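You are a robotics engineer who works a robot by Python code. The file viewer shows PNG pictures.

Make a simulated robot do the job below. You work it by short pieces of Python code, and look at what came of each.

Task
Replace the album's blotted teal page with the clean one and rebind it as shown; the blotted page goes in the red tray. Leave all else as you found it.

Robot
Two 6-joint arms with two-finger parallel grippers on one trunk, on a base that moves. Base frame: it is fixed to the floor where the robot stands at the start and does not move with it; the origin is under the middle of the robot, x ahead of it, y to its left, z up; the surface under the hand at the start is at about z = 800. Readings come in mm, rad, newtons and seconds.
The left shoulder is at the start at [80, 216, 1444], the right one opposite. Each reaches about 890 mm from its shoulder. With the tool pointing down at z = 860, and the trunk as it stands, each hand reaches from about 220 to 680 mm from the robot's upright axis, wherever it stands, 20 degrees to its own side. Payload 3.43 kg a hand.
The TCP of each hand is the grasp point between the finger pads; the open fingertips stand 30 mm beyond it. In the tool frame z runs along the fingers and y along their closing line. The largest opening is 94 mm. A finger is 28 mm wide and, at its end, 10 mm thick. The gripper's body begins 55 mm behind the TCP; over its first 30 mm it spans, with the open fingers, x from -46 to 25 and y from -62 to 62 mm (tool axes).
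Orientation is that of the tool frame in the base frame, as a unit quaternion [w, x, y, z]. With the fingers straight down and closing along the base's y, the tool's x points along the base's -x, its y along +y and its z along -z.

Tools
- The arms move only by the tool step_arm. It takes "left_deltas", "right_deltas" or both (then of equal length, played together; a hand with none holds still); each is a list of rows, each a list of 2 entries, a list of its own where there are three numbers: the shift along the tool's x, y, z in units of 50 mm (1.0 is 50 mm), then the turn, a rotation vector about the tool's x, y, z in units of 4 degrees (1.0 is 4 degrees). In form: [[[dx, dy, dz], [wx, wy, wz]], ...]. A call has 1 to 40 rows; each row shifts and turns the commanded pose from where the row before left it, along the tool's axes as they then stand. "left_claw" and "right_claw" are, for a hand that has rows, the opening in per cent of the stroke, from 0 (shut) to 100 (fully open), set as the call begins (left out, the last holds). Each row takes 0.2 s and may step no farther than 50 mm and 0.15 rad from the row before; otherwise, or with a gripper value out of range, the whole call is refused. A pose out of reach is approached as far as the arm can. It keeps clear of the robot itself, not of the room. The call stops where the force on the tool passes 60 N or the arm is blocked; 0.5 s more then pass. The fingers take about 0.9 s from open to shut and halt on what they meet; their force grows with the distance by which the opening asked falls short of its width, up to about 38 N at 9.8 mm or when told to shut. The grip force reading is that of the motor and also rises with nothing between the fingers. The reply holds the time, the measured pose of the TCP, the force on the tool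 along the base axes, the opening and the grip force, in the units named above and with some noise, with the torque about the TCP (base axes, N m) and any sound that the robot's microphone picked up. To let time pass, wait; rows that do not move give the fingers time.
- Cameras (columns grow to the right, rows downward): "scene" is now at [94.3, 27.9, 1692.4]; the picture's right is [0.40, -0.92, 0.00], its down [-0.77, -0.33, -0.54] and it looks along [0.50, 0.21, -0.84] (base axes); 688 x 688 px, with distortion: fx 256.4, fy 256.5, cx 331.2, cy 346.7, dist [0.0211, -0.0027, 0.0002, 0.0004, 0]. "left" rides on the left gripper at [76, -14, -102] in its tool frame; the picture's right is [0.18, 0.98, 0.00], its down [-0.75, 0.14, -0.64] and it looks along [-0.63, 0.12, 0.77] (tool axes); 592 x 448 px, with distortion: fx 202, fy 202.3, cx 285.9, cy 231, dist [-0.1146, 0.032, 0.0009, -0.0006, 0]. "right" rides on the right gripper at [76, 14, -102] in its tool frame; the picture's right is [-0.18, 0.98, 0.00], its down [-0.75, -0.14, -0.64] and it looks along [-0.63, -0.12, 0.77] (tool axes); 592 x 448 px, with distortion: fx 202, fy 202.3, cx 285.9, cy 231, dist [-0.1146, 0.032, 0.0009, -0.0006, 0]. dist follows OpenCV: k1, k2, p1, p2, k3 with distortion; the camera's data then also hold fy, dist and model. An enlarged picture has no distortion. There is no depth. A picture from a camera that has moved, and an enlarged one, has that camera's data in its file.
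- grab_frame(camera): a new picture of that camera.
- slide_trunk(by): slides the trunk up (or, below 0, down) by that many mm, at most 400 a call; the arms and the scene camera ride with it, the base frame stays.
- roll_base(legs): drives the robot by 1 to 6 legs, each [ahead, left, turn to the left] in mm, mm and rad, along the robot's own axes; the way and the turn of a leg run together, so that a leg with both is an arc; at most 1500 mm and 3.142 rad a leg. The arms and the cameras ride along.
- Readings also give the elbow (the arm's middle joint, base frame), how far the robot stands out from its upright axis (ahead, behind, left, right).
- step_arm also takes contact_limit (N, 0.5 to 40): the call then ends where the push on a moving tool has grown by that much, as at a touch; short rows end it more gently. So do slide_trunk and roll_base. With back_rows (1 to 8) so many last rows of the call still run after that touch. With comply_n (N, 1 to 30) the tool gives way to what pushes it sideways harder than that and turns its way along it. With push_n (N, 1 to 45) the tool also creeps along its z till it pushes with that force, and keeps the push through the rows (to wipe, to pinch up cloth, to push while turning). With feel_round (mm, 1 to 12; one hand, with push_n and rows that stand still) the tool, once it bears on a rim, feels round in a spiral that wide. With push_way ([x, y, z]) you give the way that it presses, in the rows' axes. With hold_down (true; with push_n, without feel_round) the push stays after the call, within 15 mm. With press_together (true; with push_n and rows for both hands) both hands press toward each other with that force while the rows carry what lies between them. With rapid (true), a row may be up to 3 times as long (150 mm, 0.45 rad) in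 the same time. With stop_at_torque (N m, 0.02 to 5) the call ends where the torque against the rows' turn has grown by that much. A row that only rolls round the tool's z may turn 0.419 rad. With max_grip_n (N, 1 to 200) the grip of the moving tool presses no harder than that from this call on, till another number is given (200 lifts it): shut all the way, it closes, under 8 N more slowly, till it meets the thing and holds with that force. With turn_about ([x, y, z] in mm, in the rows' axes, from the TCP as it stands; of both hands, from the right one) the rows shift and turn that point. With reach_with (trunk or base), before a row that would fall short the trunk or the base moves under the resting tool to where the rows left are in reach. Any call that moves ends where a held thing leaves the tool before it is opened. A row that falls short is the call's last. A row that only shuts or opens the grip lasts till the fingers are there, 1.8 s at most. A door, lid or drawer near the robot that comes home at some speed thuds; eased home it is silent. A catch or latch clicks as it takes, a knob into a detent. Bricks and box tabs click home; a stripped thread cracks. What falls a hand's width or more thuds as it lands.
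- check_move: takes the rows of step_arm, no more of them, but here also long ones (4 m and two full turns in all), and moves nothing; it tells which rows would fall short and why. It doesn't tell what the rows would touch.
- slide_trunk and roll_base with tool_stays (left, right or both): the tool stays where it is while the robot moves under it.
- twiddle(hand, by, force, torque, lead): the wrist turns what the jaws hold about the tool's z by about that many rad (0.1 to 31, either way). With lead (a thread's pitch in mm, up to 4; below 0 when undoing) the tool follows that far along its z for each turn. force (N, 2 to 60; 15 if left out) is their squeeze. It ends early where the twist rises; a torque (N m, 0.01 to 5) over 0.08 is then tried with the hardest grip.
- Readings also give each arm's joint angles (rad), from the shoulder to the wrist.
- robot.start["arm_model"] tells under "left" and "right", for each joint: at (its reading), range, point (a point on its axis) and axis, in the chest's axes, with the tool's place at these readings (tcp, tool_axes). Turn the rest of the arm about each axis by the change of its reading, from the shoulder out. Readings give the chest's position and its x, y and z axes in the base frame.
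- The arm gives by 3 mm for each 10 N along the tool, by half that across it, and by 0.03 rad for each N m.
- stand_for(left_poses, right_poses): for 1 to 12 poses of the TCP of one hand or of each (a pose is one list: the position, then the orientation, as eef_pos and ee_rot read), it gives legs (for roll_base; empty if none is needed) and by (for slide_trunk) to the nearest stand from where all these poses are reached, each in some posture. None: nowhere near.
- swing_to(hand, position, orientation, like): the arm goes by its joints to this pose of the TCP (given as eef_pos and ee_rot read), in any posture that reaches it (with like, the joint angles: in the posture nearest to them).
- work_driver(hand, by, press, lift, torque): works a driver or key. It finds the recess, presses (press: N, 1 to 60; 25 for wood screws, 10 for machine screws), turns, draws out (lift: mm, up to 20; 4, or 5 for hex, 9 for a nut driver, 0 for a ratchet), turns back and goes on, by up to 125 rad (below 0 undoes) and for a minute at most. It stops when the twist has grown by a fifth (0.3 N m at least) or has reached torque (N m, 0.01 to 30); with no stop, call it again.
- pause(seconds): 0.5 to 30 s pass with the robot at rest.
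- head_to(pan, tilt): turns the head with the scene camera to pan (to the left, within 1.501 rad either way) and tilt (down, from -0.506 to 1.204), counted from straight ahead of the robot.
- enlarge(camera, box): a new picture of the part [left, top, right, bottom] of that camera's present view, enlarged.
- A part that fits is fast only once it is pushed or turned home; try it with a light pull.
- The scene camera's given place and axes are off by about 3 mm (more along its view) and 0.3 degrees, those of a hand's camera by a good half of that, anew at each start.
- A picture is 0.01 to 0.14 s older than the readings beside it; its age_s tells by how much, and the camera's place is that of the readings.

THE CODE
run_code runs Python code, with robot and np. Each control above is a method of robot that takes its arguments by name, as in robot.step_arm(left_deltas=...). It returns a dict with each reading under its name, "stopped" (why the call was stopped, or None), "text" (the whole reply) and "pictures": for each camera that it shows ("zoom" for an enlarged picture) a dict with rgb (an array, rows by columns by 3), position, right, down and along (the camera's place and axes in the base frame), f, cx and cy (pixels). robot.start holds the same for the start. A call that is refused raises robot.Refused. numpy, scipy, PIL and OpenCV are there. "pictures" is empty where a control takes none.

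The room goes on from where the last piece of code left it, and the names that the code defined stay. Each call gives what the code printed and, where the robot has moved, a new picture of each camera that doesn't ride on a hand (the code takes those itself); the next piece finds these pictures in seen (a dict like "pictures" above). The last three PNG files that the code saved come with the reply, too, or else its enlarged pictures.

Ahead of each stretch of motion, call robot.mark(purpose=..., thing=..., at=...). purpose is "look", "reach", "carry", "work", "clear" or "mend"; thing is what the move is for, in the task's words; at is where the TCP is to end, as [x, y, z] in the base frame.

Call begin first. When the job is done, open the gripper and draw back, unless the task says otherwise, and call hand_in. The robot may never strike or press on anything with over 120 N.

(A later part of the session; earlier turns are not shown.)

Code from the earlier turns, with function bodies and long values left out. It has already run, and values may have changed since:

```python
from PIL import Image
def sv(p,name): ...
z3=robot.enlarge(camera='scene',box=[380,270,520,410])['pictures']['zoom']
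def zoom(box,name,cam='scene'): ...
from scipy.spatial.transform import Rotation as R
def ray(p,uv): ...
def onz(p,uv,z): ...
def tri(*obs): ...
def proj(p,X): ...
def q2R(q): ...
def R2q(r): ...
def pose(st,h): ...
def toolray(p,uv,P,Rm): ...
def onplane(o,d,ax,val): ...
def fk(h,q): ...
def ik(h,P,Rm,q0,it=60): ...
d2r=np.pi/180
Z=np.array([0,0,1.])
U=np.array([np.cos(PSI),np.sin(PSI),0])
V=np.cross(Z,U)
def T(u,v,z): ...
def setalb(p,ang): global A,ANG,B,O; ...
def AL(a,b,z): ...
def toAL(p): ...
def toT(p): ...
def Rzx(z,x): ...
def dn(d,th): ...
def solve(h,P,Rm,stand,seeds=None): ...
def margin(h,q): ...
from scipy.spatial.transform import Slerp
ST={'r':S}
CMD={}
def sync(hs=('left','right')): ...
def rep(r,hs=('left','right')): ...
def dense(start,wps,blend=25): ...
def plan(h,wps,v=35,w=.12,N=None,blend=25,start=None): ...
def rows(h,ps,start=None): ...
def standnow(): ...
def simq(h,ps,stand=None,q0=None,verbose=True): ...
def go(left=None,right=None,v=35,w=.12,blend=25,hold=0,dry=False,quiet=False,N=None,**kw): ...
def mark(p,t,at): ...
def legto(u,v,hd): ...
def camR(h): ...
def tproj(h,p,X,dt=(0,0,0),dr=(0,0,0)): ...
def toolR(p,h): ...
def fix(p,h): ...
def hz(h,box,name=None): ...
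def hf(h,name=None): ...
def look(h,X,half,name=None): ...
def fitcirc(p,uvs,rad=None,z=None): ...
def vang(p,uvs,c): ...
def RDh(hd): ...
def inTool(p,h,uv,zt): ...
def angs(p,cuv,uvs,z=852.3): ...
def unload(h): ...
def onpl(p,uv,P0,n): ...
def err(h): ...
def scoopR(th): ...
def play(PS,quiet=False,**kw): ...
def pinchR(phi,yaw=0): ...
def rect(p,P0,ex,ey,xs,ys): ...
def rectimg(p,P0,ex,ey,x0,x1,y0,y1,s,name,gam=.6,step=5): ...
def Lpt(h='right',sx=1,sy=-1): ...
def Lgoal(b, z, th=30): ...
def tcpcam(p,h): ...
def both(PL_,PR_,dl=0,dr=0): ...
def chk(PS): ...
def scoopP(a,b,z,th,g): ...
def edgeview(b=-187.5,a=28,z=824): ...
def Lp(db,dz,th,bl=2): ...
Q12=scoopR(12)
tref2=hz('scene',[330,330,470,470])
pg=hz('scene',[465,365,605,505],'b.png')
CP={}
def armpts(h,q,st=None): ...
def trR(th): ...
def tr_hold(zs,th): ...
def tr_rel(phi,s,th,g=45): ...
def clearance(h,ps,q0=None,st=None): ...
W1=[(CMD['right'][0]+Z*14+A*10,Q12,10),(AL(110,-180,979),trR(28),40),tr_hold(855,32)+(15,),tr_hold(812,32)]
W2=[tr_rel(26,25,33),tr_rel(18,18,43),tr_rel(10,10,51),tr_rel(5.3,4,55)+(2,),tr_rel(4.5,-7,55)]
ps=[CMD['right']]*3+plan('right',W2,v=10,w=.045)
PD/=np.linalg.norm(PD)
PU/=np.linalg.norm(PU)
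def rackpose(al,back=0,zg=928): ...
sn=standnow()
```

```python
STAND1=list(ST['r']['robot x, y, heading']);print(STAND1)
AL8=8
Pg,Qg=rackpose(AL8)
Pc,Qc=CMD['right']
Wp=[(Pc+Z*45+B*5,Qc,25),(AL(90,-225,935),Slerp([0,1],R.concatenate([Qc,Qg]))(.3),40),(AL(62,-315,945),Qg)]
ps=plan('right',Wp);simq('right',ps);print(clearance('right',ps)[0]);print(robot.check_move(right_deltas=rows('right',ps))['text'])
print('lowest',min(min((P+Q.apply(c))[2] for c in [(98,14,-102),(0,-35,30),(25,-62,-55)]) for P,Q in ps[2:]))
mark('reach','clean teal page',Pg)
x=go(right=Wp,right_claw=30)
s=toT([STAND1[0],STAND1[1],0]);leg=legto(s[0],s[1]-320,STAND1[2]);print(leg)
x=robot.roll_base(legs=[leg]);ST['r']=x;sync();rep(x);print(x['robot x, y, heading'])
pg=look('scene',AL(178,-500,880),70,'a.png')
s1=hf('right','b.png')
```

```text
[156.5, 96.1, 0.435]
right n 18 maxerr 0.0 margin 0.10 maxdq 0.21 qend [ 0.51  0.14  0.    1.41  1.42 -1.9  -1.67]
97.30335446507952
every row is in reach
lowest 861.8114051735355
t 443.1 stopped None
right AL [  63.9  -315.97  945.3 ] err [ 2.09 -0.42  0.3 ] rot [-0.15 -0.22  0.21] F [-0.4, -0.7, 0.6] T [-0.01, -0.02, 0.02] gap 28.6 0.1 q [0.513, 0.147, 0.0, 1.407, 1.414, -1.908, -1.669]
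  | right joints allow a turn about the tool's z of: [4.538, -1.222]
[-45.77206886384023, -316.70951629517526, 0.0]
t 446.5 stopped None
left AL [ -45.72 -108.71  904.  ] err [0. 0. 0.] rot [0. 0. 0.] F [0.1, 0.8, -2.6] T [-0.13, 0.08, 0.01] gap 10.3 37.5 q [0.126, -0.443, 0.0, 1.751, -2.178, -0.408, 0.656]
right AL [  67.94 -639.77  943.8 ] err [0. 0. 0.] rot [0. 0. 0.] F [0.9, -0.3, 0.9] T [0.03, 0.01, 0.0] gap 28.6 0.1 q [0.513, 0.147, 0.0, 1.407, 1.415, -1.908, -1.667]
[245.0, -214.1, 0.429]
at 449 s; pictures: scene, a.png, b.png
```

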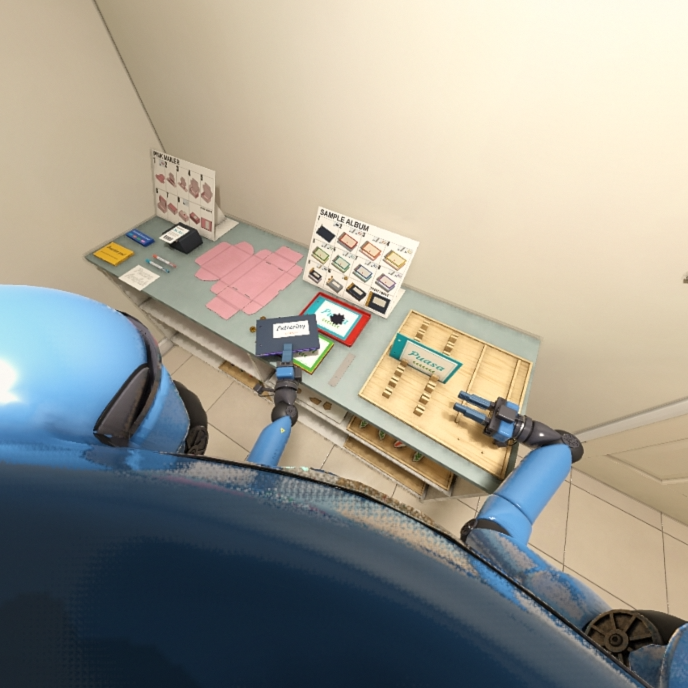

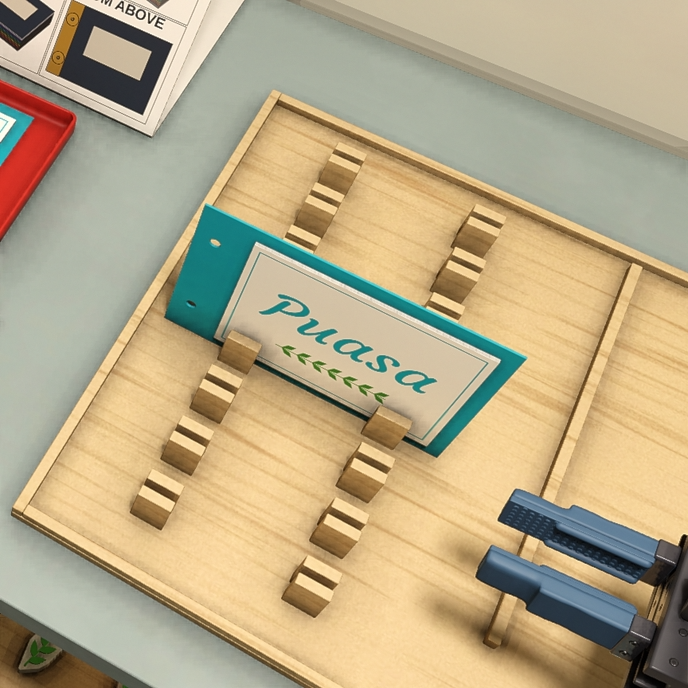

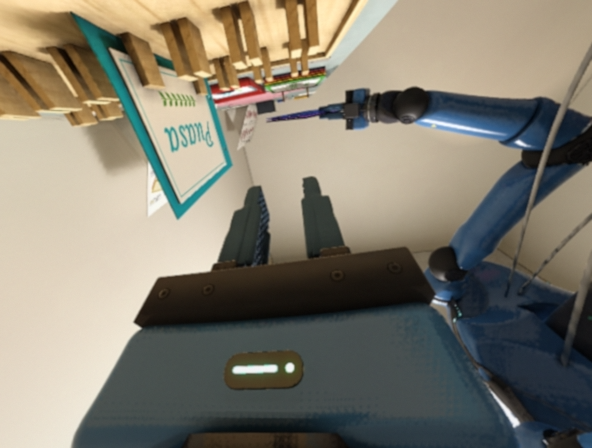

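```python
sz=hz('right',[55,0,265,230],'a.png')
CPn={}
for n,a,b in [('tr',(526,358),(178,219)),('tl',(205,205),(231.5,166)),('br',(437,456),(72,14))]:
    X,e=tri((pg,a),(s1,b));CPn[n]=X;print(n,toAL(X),e)
print(np.linalg.norm(CPn['tl']-CPn['tr']),np.linalg.norm(CPn['tr']-CPn['br']),toAL(onz(pg,(165,318),CPn['br'][2])))
gz=hz('right',[255,85,355,140],'b.png')
```

```text
tr [ 174.51 -587.73  954.94] [0.46, 0.46]
tl [ 177.89 -379.15  955.49] [1.46, 1.46]
br [ 177.79 -587.83  809.91] [0.28, 0.28]
208.611702842816 145.06928279547543 [ 178.54 -379.47  809.91]
at 452 s; pictures: a.png, b.png
```

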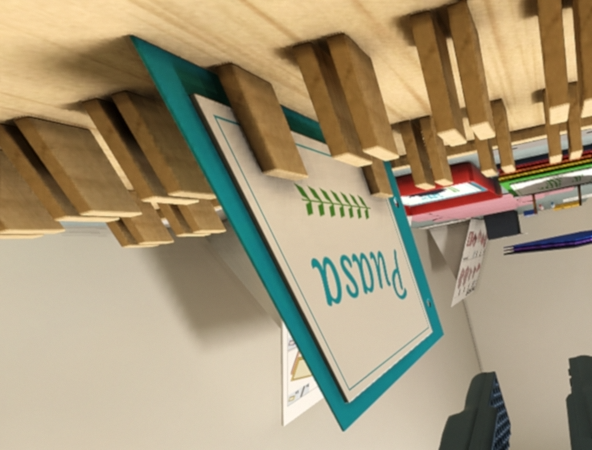

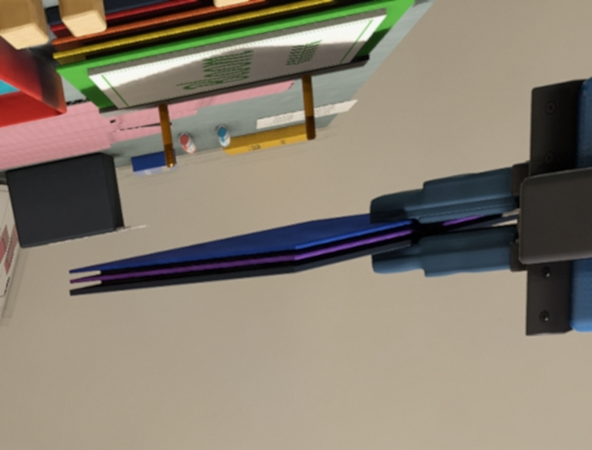

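```python
PD=B+A*0.011;PD/=np.linalg.norm(PD);PU=Z-A*0.023;PU-=PD*(PU@PD);PU/=np.linalg.norm(PU)
def rackpose(al,back=0,zg=922):
    zt=PD*np.cos(al*d2r)-PU*np.sin(al*d2r);Q=Rzx(zt,-PU)
    return AL(174.4,-587.8,zg)-zt*back,Q
Pg,Qg=rackpose(8)
Wp=[rackpose(8,55)+(15,),rackpose(8,38)]
go(right=Wp,dry=True)
x=go(right=Wp)
s1=look('right',Pg,70,'a.png')
pg=look('scene',Pg,30,'b.png')
```

```text
right n 6 maxerr 0.0 margin 0.11 maxdq 0.18 qend [ 0.41  0.5   0.    0.82  1.37 -1.77 -1.88]
every row is in reach
t 455.6 stopped None
right AL [ 171.57 -624.58  928.2 ] err [-2.44  0.19  0.91] rot [ 0.1  -0.16 -0.19] F [0.0, -0.6, -0.3] T [-0.02, -0.02, 0.0] gap 28.6 0.2 q [0.412, 0.483, 0.0, 0.859, 1.375, -1.772, -1.864]
  | right joints allow a turn about the tool's z of: [4.712, -1.047]
at 458 s; pictures: scene, a.png, b.png
```

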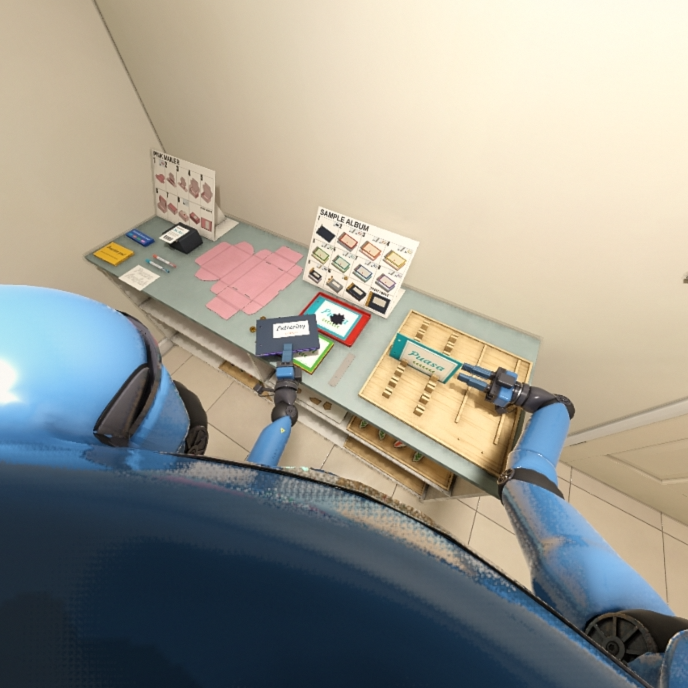

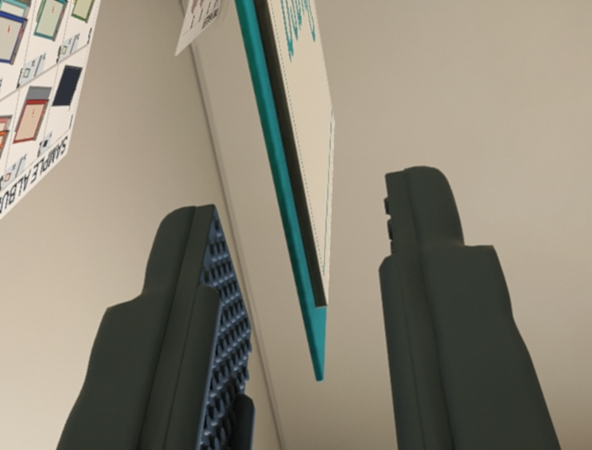

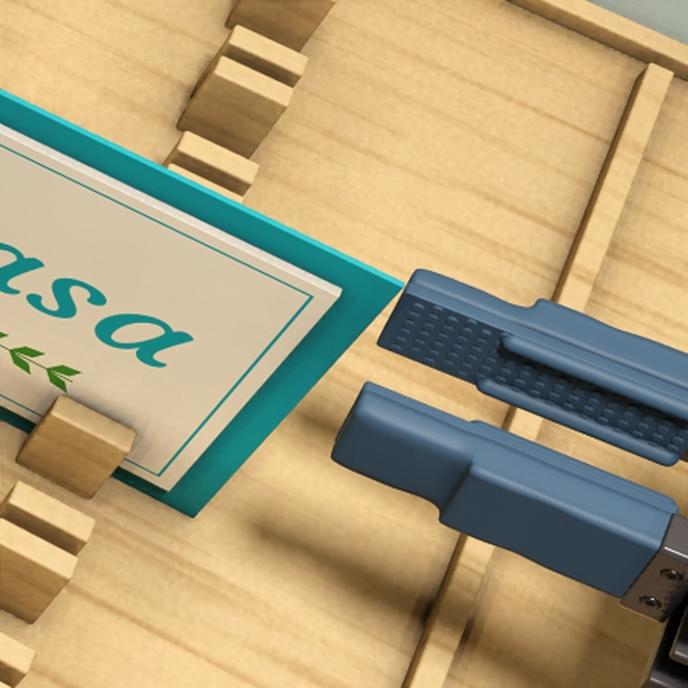

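```python
Pcam,Qcam=tcpcam(s1,'right')
E=[onpl(s1,uv,AL(0,-587.8,0),B) for uv in [(320,380),(243,0)]];print([toAL(e) for e in E],[Qcam.inv().apply(e-Pcam) for e in E])
ea=np.interp(922,[E[1][2],E[0][2]],[toAL(E[1])[0],toAL(E[0])[0]])-1.0
dP=CMD['right'][0]-Pcam;print(ea,dP)
Pg2=Pg+A*(ea-174.4)+dP
mark('reach','clean teal page',Pg)
x=go(right=[(Pg2-Qg.apply([0,0,28]),Qg,4),(Pg2,Qg)],v=12,quiet=True)
x=play({'right':[CMD['right']]*4},right_claw=0)
mark('carry','clean teal page',Pg+Z*48)
x=go(right=[(Pg2+PU*48,Qg)],v=5,contact_limit=4)
pg=look('scene',AL(178,-500,920),70,'a.png')
s1=hf('right','b.png')
```

```text
[array([ 175.04, -587.8 ,  954.03]), array([ 176.37, -587.8 ,  881.37])] [array([-30.25,  -4.35,  32.12]), array([41.68, -3.68, 42.39])]
174.6265296908522 [ 3.29 -0.74 -1.22]
t 462.4 stopped None
right AL [ 175.77 -587.93  920.8 ] err [-2.15  0.93  0.02] rot [-0.04 -0.13  0.5 ] F [1.2, -0.4, 0.0] T [0.01, -0.01, 0.31] gap 5.4 38.2 q [0.339, 0.489, 0.0, 0.826, 1.388, -1.705, -1.88]
  | right joints allow a turn about the tool's z of: [4.887, -1.047]
t 465.7 stopped None
right AL [ 172.93 -588.05  969.7 ] err [-3.79  0.32  0.93] rot [-0.23 -0.32 -0.19] F [0.5, -0.5, -0.1] T [-0.06, 0.01, -0.01] gap 5.3 38.2 q [0.34, 0.421, 0.0, 1.094, 1.417, -1.731, -1.679]
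  | right joints allow a turn about the tool's z of: [4.538, -1.222]
at 468 s; pictures: scene, a.png, b.png
```

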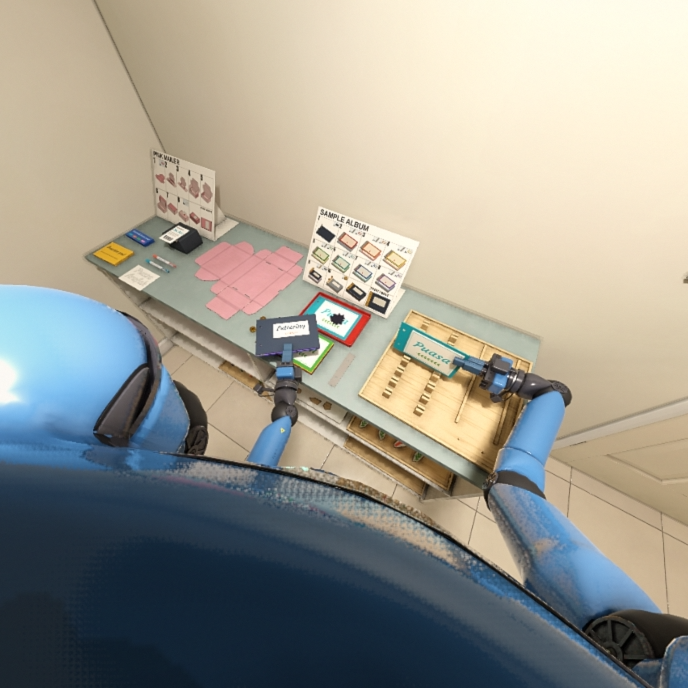

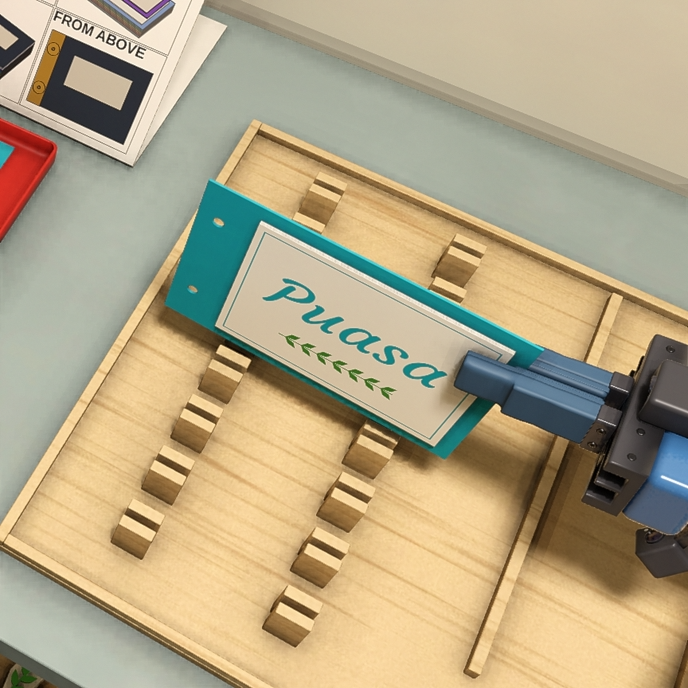

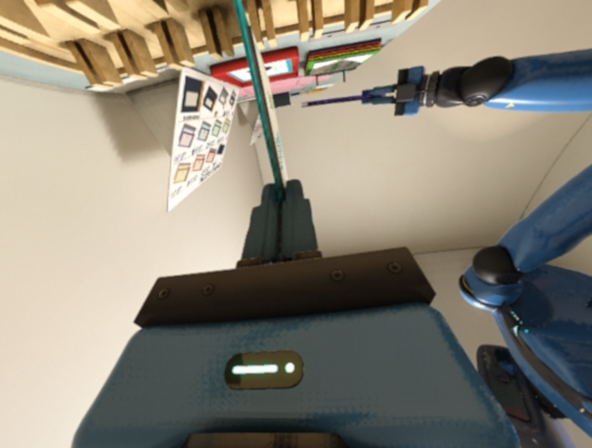

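```python
PDt,PUt=Qg.inv().apply(PD),Qg.inv().apply(PU)
def pageQ(phi,Ax=None):
    Ax=A if Ax is None else Ax;d=dn(np.cross(Z,Ax),phi)
    return R.from_matrix(np.c_[d,Ax,np.cross(d,Ax)]@np.c_[PDt,PUt,np.cross(PDt,PUt)].T)
Qp=pageQ(12);print(Qp.apply([0,1,0]))
HN=PDt*196-PUt*80
Ptarget=AL(0,14,888)-Qp.apply(HN);print(toAL(Ptarget))
s=toT([STAND1[0],STAND1[1],0]);cur=ST['r']['robot x, y, heading'];dsh=np.array([STAND1[0]-cur[0],STAND1[1]-cur[1],0])
Pc,Qc=CMD['right']
Wp=[(Pc+Z*8-A*15,Qc,10),(Ptarget-dsh,Qp)]
ps=plan('right',Wp,w=.1);simq('right',ps);print(robot.check_move(right_deltas=rows('right',ps))['text'])
print('lowest',[round(min((P+Q.apply(PDt*u+PUt*v))[2] for u in (0,210) for v in (-114,34))) for P,Q in ps])
mark('carry','clean teal page',Ptarget)
x=go(right=Wp,w=.1)
leg=legto(s[0],s[1],STAND1[2]-.004);print(leg)
x=robot.roll_base(legs=[leg]);ST['r']=x;sync();rep(x);print(x['robot x, y, heading'])
n6=hz('scene',[330,320,470,460],'c.png')
s1=hf('right','b.png')
l1=hf('left','a.png')
```

```text
[-0.06  0.2   0.98]
[  80.   -177.72  928.75]
right n 19 maxerr 0.0 margin 0.27 maxdq 0.10 qend [ 0.15  0.21  0.    1.31  1.36 -1.7  -0.05]
every row is in reach
lowest [859, 859, 855, 852, 849, 848, 847, 847, 848, 850, 852, 855, 859, 863, 868, 873, 879, 884, 885]
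t 474.5 stopped None
right AL [  77.78 -499.39  929.3 ] err [-2.51  0.02  0.55] rot [ 0.01 -0.23  0.01] F [-0.5, 0.6, -0.6] T [-0.04, -0.04, 0.03] gap 5.3 37.9 q [0.152, 0.199, 0.0, 1.332, 1.354, -1.7, -0.044]
  | right joints allow a turn about the tool's z of: [2.967, -2.967]
[48.919071715216624, 318.7217110292066, 0.0020000000000000018]
t 486.1 stopped None
left AL [-49.19 220.02 901.3 ] err [0. 0. 0.] rot [0. 0. 0.] F [-0.5, 0.0, -1.7] T [-0.17, 0.09, 0.0] gap 10.3 37.4 q [0.127, -0.445, 0.0, 1.752, -2.169, -0.403, 0.649]
right AL [  78.13 -170.72  930.6 ] err [0. 0. 0.] rot [0. 0. 0.] F [-0.1, -0.5, -0.5] T [-0.06, -0.01, -0.03] gap 5.3 37.4 q [0.15, 0.201, 0.0, 1.333, 1.353, -1.7, -0.033]
[164.7, 94.3, 0.434]
at 489 s; pictures: scene, c.png, b.png, a.png
```

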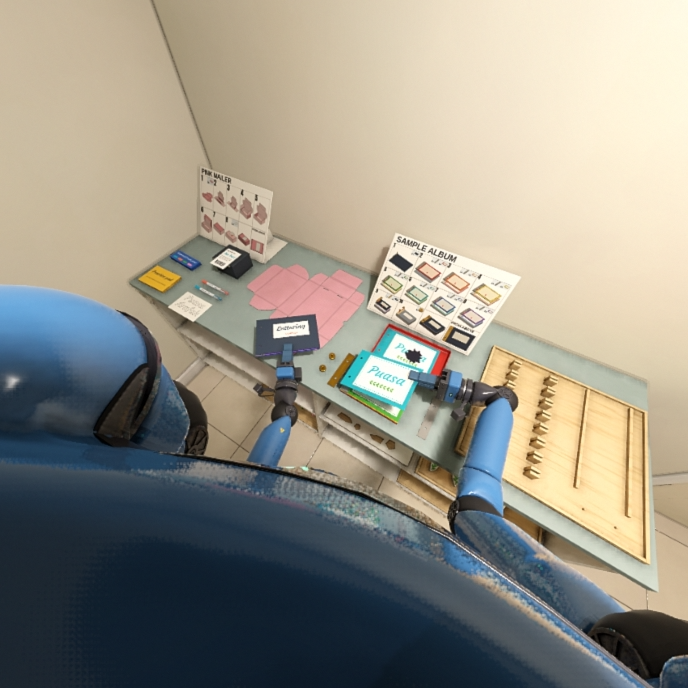

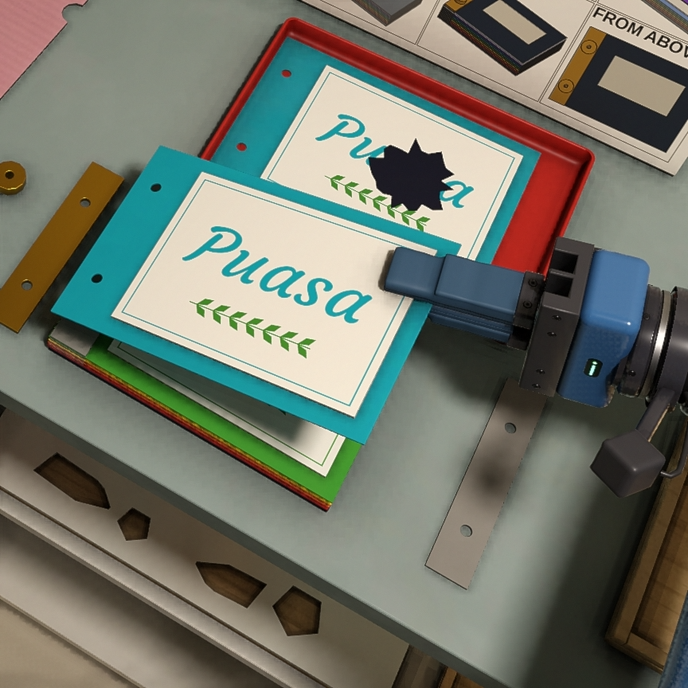

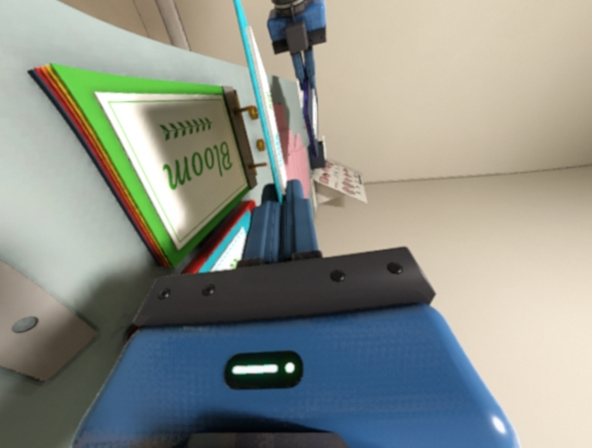

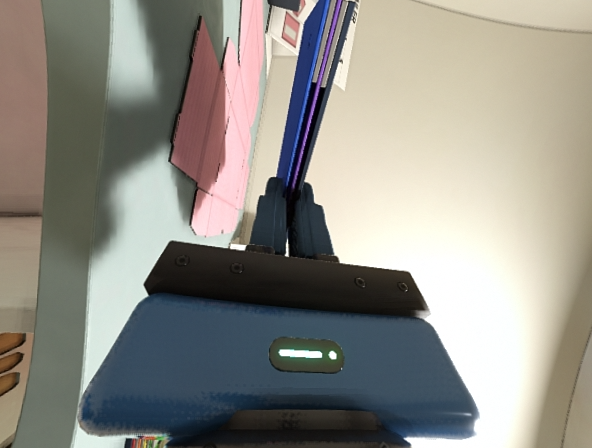

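```python
tref2['rgb'].shape
im=Image.fromarray(tref2['rgb']).crop((0,80,260,340)).resize((780,780),Image.BICUBIC);im.save('a.png')
v1=hz('scene',[332,345,380,393],'b.png')
v2=hz('right',[205,60,325,200],'c.png')
```

```text
at 491 s; pictures: a.png, b.png, c.png
```

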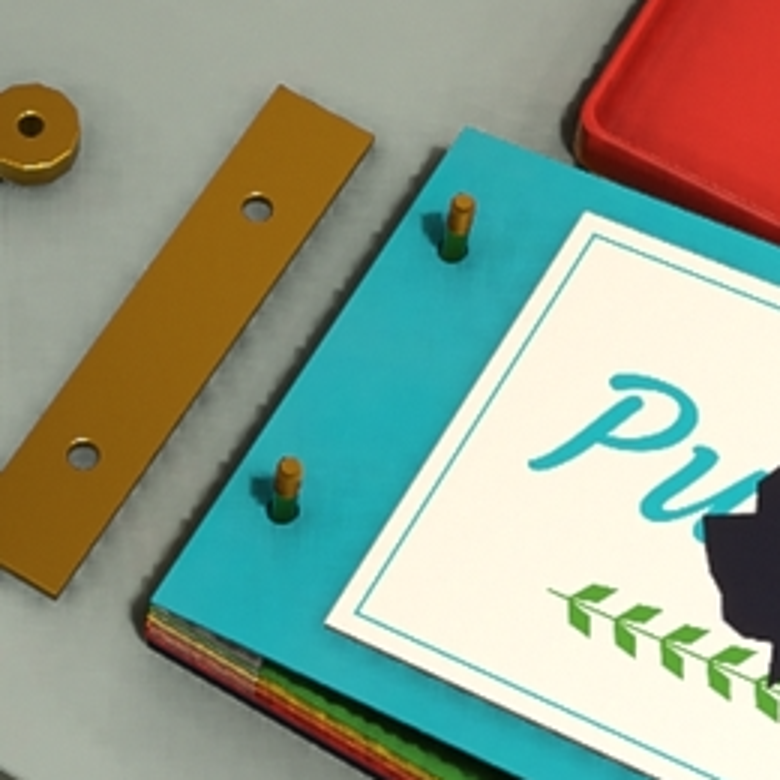

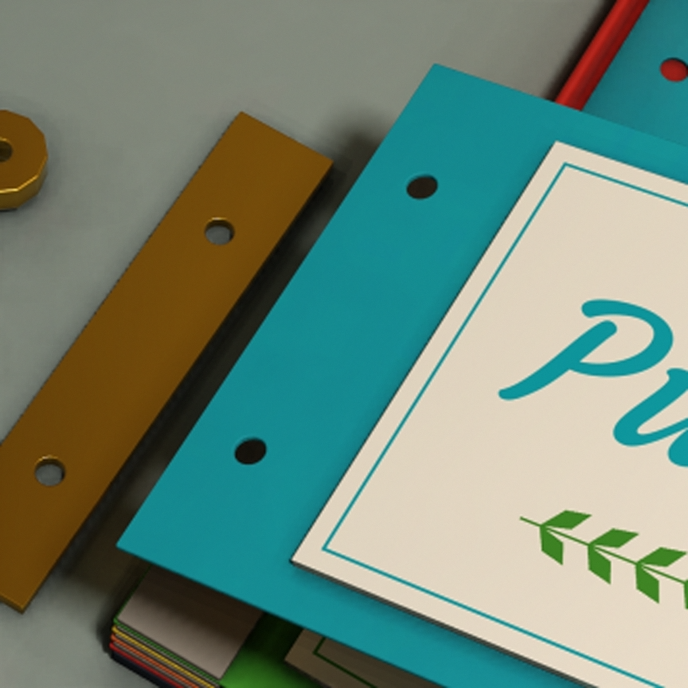

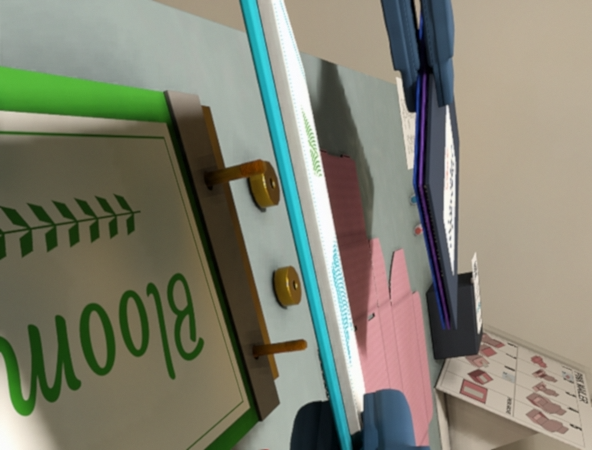

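```python
v3=hz('right',[235,85,290,175],'a.png')
v4=hz('right',[225,0,275,100],'b.png')
print(v3['rgb'].shape,v4['rgb'].shape)
def t2(u,v): return (u/3,80+v/3)
for n,uv,z in [('tip n',t2(290,464),853),('tip f',t2(463,201),853),('bar n',t2(83,453),803.5),('bar f',t2(257,206),803.5),('back nl',t2(146,643),800)]: print(n,toAL(onz(tref2,uv,z)))
for n,uv,z in [('bar n',(49,470),803.5),('bar f',(219,231),803.5),('back nl',(109,656),800)]: print('now',n,toAL(onz(v1,uv,z)))
print('right cam tips',toAL(onz(v2,(267,167),853)),toAL(onz(v2,(306,344),853)),toAL(onz(v2,(209,180),822.9)),toAL(onz(v2,(257,351),822.9)))
```

```text
(450, 592, 3) (450, 592, 3)
tip n [  1.45  14.04 853.  ]
tip f [ 81.19  13.79 853.  ]
bar n [  0.13  66.51 803.5 ]
bar f [ 80.35  65.6  803.5 ]
back nl [-31.94  29.51 800.  ]
now bar n [ -0.02  66.65 803.5 ]
now bar f [ 79.96  65.45 803.5 ]
now back nl [-32.41  29.69 800.  ]
right cam tips [  4.05  20.31 853.  ] [ 83.7   18.02 853.  ] [  3.73  20.21 822.9 ] [ 84.55  21.14 822.9 ]
at 494 s; pictures: a.png, b.png
```

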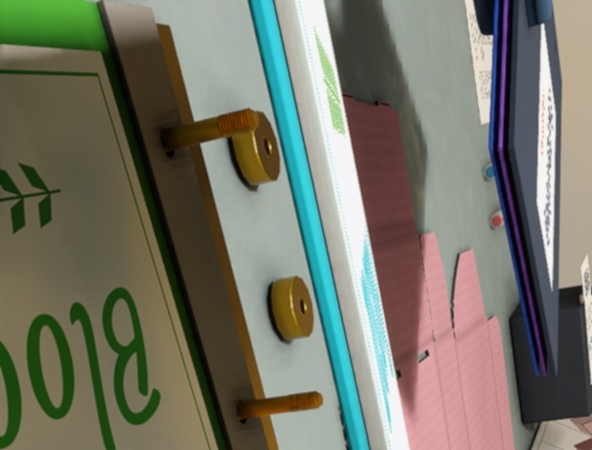

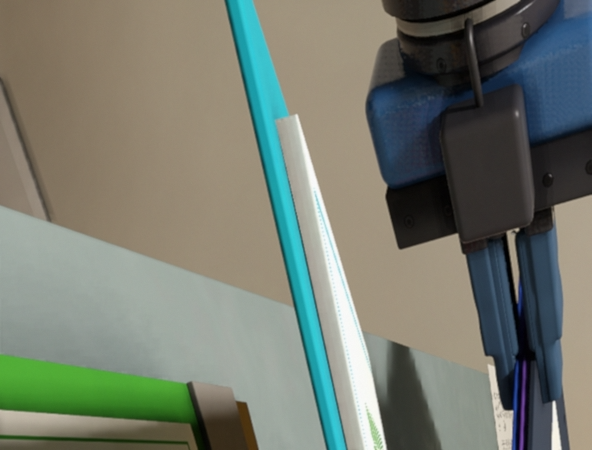

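```python
def lineplane(p,uv1,uv2):
    o,d1=ray(p,uv1);_,d2=ray(p,uv2);n=np.cross(d1,d2);return o,n/np.linalg.norm(n)
TIPN,TIPF=AL(1.3,14.0,853),AL(81.0,13.7,853)
for T_,uv in [(TIPN,(258,119)),(TIPF,(323,400))]:
    print('tip by right cam',toAL(onpl(v3,uv,T_,B)))
o,n=lineplane(v3,(322,0),(410,449))
cn,cf=onpl(v1,(292,559),o,n),onpl(v1,(556,142),o,n);print('card spine corners',toAL(cn),toAL(cf))
cr,e=tri((v4,(297,115)),(n6,(354,416)));print('card near free',toAL(cr),e,np.linalg.norm(cr-cn))
nn=np.cross(cf-cn,cn-cr);nn/=np.linalg.norm(nn);print('normal',nn@A,nn@B,nn@Z,np.degrees(np.arcsin(nn@B)),np.degrees(np.arcsin(nn@A)))
P,Q=pose(ST['r'],'right');print('tool y',Q.apply([0,1,0])@np.c_[A,B,Z],'plane offset at tcp',(P-cn)@nn)
for uv in [(250,451),(422,187),(117,546),(435,64)]:
    X=onpl(v1,uv,cn-nn*2,nn);print(toAL(X),Q.inv().apply(X-P))
```

```text
tip by right cam [  3.89  14.   855.06]
tip by right cam [ 83.25  13.7  855.31]
card spine corners [-25.01  -9.25 887.28] [ 98.12  -8.92 888.36]
card near free [ -22.65 -163.    930.35] [1.32, 1.32] 159.68810869841212
normal -0.009222796988558959 0.26963972921371887 0.9629171077747348 15.642829771916773 -0.5284348343740664
tool y [0.   0.21 0.98] plane offset at tcp -2.7741225303937975
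[ -3.84  12.96 879.19] [ 54.07 -11.31 200.12]
[ 75.78  13.12 879.9 ] [-24.74 -10.43 188.81]
[-37.58  26.9  874.96] [ 85.4  -12.53 219.29]
[109.27  27.5  876.2 ] [-60.01 -10.94 198.75]
at 494 s; pictures: none, as the robot has not moved
```

```python
def moveabout(h,C,dP,rv):
    Pc,Qc=CMD[h];r_=R.from_rotvec(rv);return C+r_.apply(Pc-C)+dP,r_*Qc
HC=AL(37.3,13.4,877.3)
mark('carry','clean teal page',pose(ST['r'],'right')[0]+A*3.9-Z*50)
x=go(right=[moveabout('right',HC,A*3.9+B*.4-Z*18.5,-Z*.3*d2r)],v=6)
v1=look('scene',AL(41,14,856),16,'b.png')
v3=look('right',AL(41,14,850),40,'a.png')
print(proj(v1,[TIPN,TIPF]),proj(v3,[TIPN,TIPF]))
```

```text
t 496.0 stopped None
right AL [  82.38 -174.42  911.  ] err [ 2.33 -3.39 -1.1 ] rot [ 0.17 -0.05  0.23] F [0.5, 0.4, -0.8] T [-0.06, -0.03, 0.04] gap 5.3 38.2 q [0.15, 0.223, 0.0, 1.243, 1.346, -1.684, -0.101]
  | right joints allow a turn about the tool's z of: [2.967, -2.793]
[[256.22 496.35]
 [442.15 214.57]] [[270.34  -2.31]
 [358.6  440.74]]
at 499 s; pictures: scene, b.png, a.png
```

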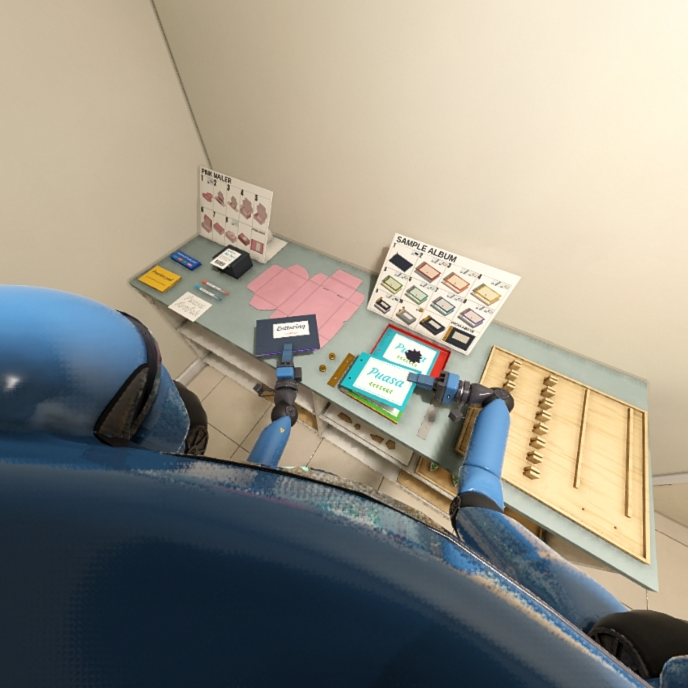

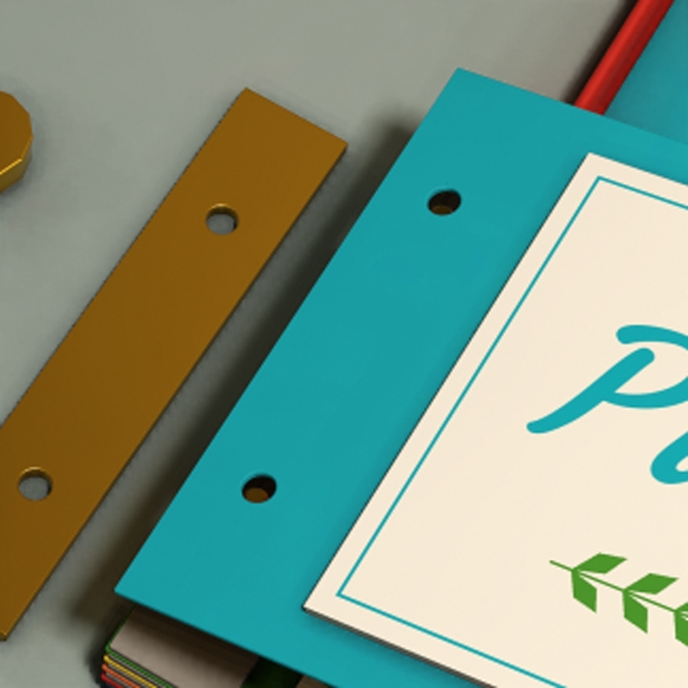

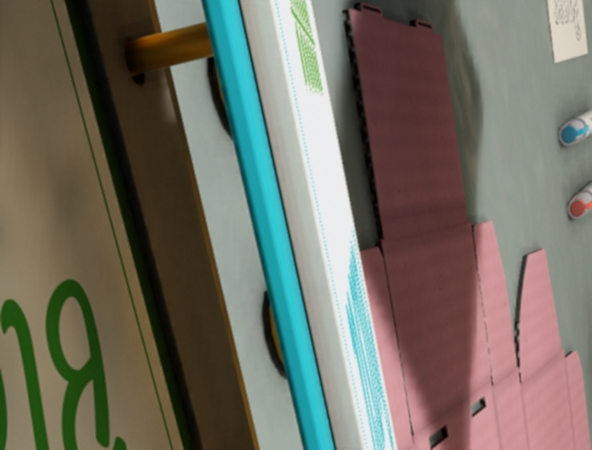

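```python
hn,hf_=onz(v1,(259.5,488),858.5),onz(v1,(444,202),859.2)
tn,tf=onz(v1,(257,496),853),onz(v1,(442,213),853)
print(toAL(hn),toAL(tn),toAL(hf_),toAL(tf))
d=((tn-hn)+(tf-hf_))/2;d[2]=0;print(d@A,d@B)
Pc,Qc=CMD['right']
if np.linalg.norm(d)<2:
    x=go(right=[(Pc+d*.7-Z*2,Qc,1),(Pc+d*.7-Z*14,Qc)],v=2.5,contact_limit=1.2)
v1=look('scene',AL(41,14,856),16,'b.png')
v3=look('right',AL(41,14,850),45,'a.png')
```

```text
[  0.85  13.33 858.5 ] [  1.46  13.9  853.  ] [ 80.54  13.68 859.2 ] [ 81.34  13.91 853.  ]
0.7045298829078211 0.4007242921699838
t 502.3 stopped stopped in row 5 (right hand): the force on the tool changed by as much as was asked; the commanded pose now lies on the row's line, as far along as the tool got
right AL [  81.75 -172.99  905.4 ] err [ 0.93 -2.59  7.3 ] rot [ 0.17 -0.05  0.23] F [0.0, 0.1, -0.2] T [-0.02, -0.07, 0.01] gap 5.3 38.1 q [0.148, 0.227, 0.0, 1.218, 1.344, -1.677, -0.12]
  | right joints allow a turn about the tool's z of: [2.967, -2.793]
  | stopped in row 5 (right hand): the force on the tool changed by as much as was asked; the commanded pose now lies on the row's line, as far along as the tool got
at 505 s; pictures: scene, b.png, a.png
```

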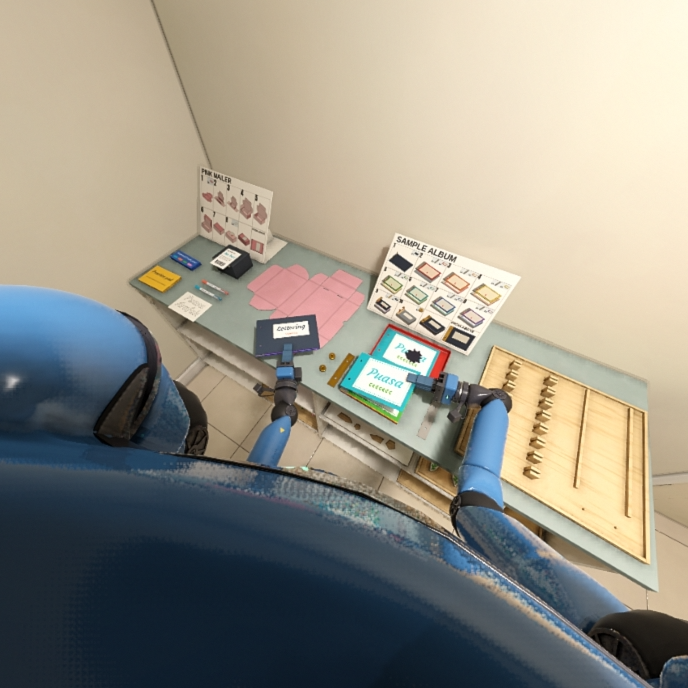

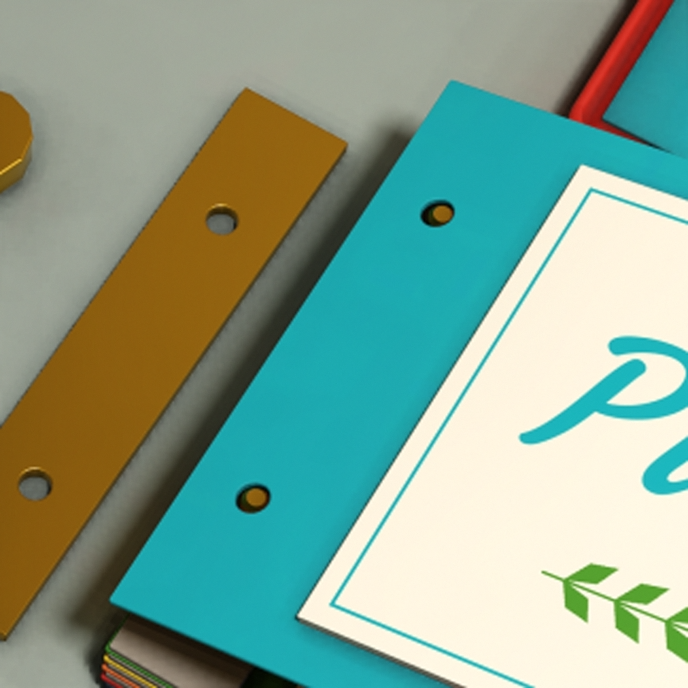

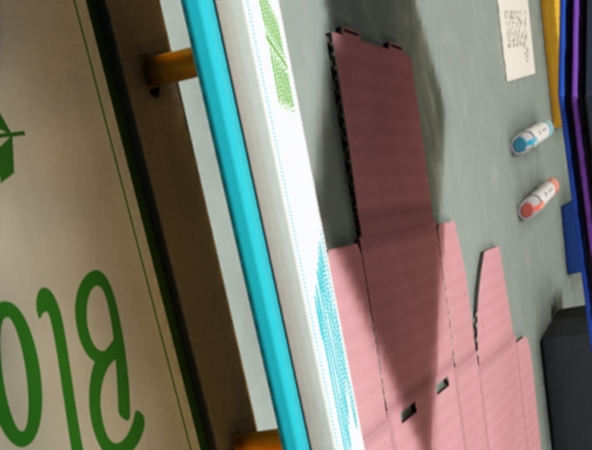

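```python
Pc,Qc=CMD['right']
x=go(right=[(Pc-B*1.0+A*.3-Z*.5,Qc,.3),(Pc-B*1.0+A*.3-Z*24,Qc)],v=3,contact_limit=2.0)
v1=look('scene',AL(41,14,846),18,'b.png')
v3=look('right',AL(41,14,840),45,'a.png')
```

```text
t 509.4 stopped stopped in row 10 (right hand): the force on the tool changed by as much as was asked; the commanded pose now lies on the row's line, as far along as the tool got
right AL [  82.49 -173.31  886.2 ] err [0.24 0.78 4.8 ] rot [0. 0. 0.] F [1.3, 0.5, -0.7] T [-0.05, -0.02, -0.01] gap 5.3 37.7 q [0.15, 0.244, 0.0, 1.133, 1.337, -1.663, -0.187]
  | right joints allow a turn about the tool's z of: [3.142, -2.793]
  | stopped in row 10 (right hand): the force on the tool changed by as much as was asked; the commanded pose now lies on the row's line, as far along as the tool got
at 512 s; pictures: scene, b.png, a.png
```

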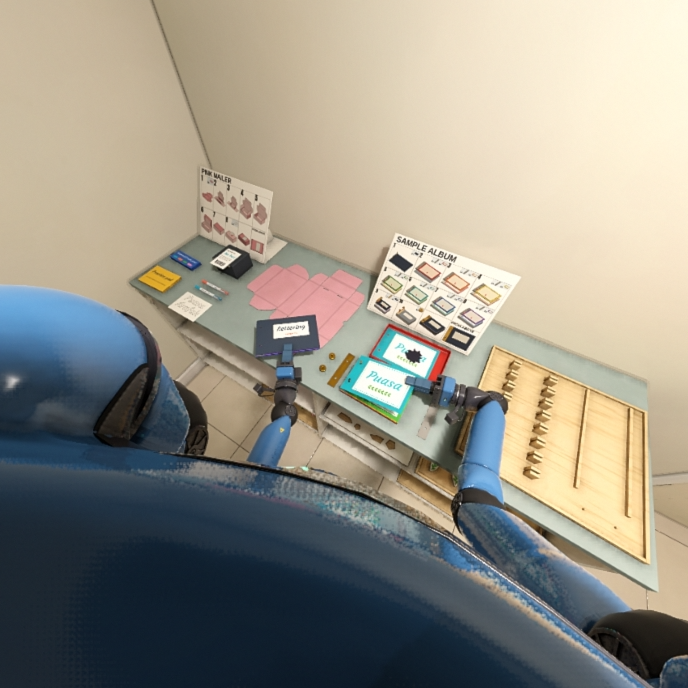

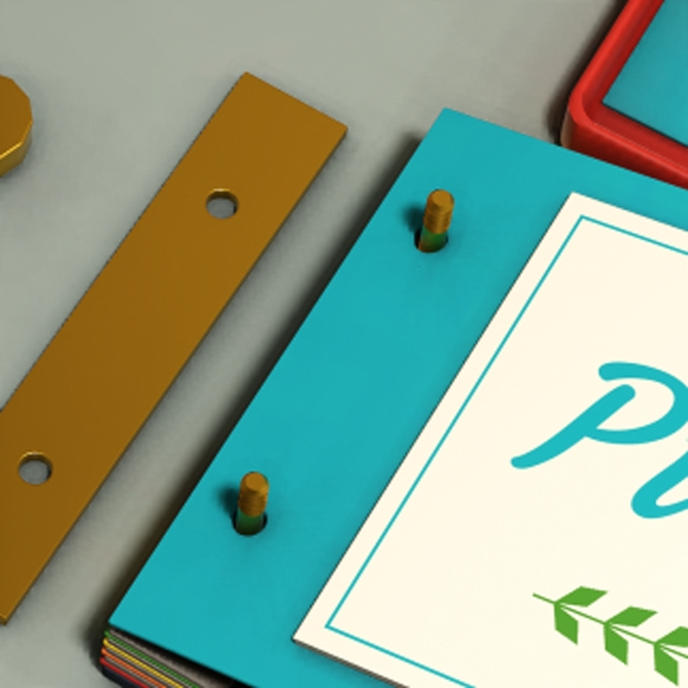

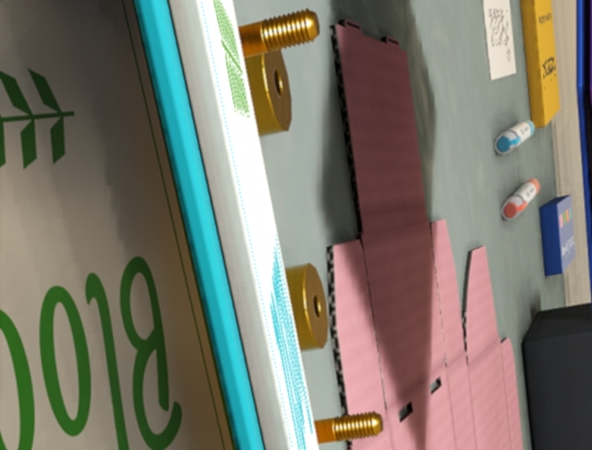

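```python
print('spacer holes',toAL(onz(n6,(466,531),802.5)),toAL(onz(n6,(511,428),802.5)))
def al_rel(phi,s,th,g=20,a=80):
    E=AL(a,28-210*np.cos(phi*d2r),822.9+210*np.sin(phi*d2r));Q=scoopR(th)
    return E+Q.apply([0,g/2,s-30]),Q
print(toAL(al_rel(15,28,12)[0]),toAL(CMD['right'][0]))
W2=[al_rel(11.5,21,19),al_rel(7,11,27),al_rel(4.2,3.5,30)+(2,),scoopP(80,-184.5,829.5,30,20)+(2,),scoopP(80,-192,829,30,20)]
mark('carry','clean teal page',W2[-1][0])
ps=[CMD['right']]*3+plan('right',W2,v=7,w=.035);simq('right',ps)
x=play({'right':ps},right_claw=21.3)
n6=hz('scene',[330,320,470,460],'c.png')
v3=look('right',AL(50,-182,825),50,'a.png')
```

```text
spacer holes [   2.7  -260.83  802.5 ] [  83.16 -261.16  802.5 ]
[  80.   -174.72  887.45] [  82.49 -173.31  886.2 ]
right n 18 maxerr 0.0 margin 0.35 maxdq 0.04 qend [ 0.19  0.13  0.    1.37  1.05 -1.57 -0.08]
t 517.2 stopped None
right AL [  79.35 -213.17  854.  ] err [-0.57 -0.36  1.34] rot [-0.03 -0.07 -0.14] F [-0.6, 0.1, -0.4] T [0.0, 0.03, -0.01] gap 20.5 0.0 q [0.195, 0.126, 0.0, 1.379, 1.045, -1.569, -0.075]
  | right joints allow a turn about the tool's z of: [2.967, -2.793]
at 519 s; pictures: scene, c.png, a.png
```

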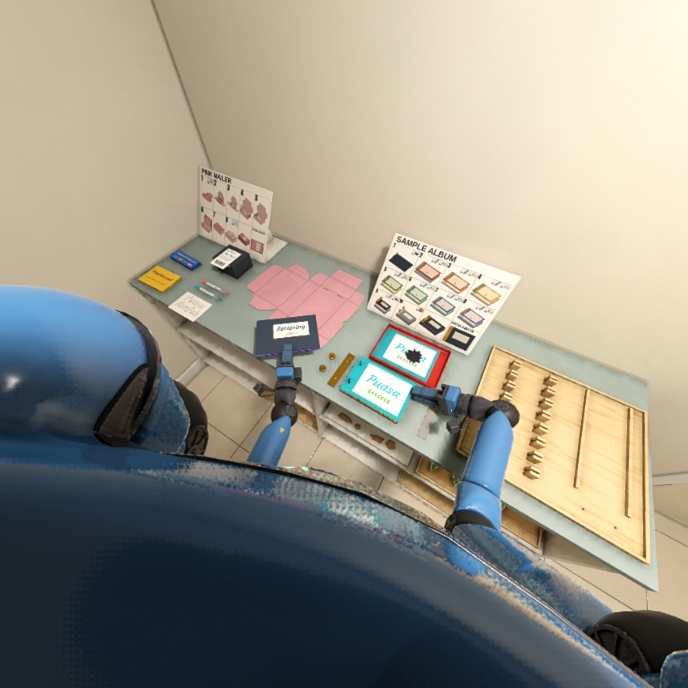

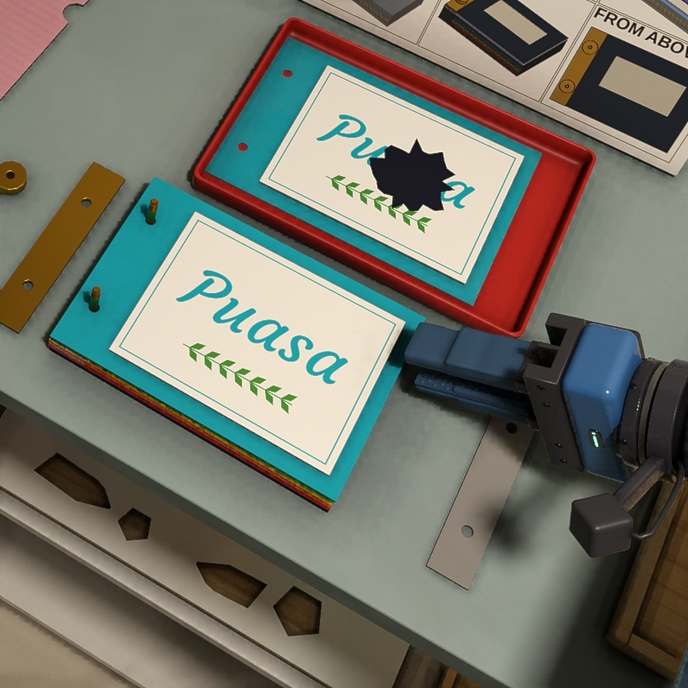

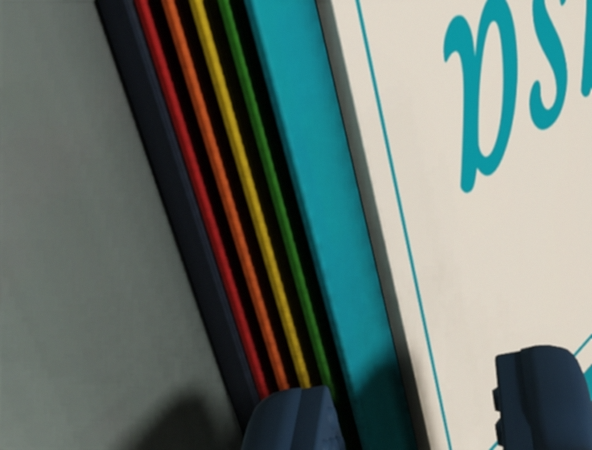

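```python
RS=RDh(15.7)
Pc,Qc=CMD['right']
mark('reach','spacer',AL(43,-261,830.5))
Wp=[(AL(65,-245,872),Slerp([0,1],R.concatenate([Qc,RS]))(.4),20),(AL(44,-261,855),RS,10),(AL(44,-261,836),RS)]
go(right=Wp,dry=True)
x=go(right=Wp,right_claw=44,max_grip_n=20)
r2=look('right',AL(35,-261,802),85,'a.png')
```

```text
right n 12 maxerr 0.0 margin 0.18 maxdq 0.11 qend [-0.15  0.06  0.    1.72  0.   -1.78  0.31]
every row is in reach
t 523.1 stopped None
right AL [  44.7  -262.16  836.6 ] err [ 0.99 -0.92  0.6 ] rot [-0.23 -0.03 -0.41] F [-0.6, 0.1, -0.7] T [-0.02, -0.01, 0.0] gap 41.5 0.0 q [-0.152, 0.065, 0.0, 1.721, -0.003, -1.789, 0.316]
  | right joints allow a turn about the tool's z of: [2.618, -3.316]
at 525 s; pictures: scene, a.png
```

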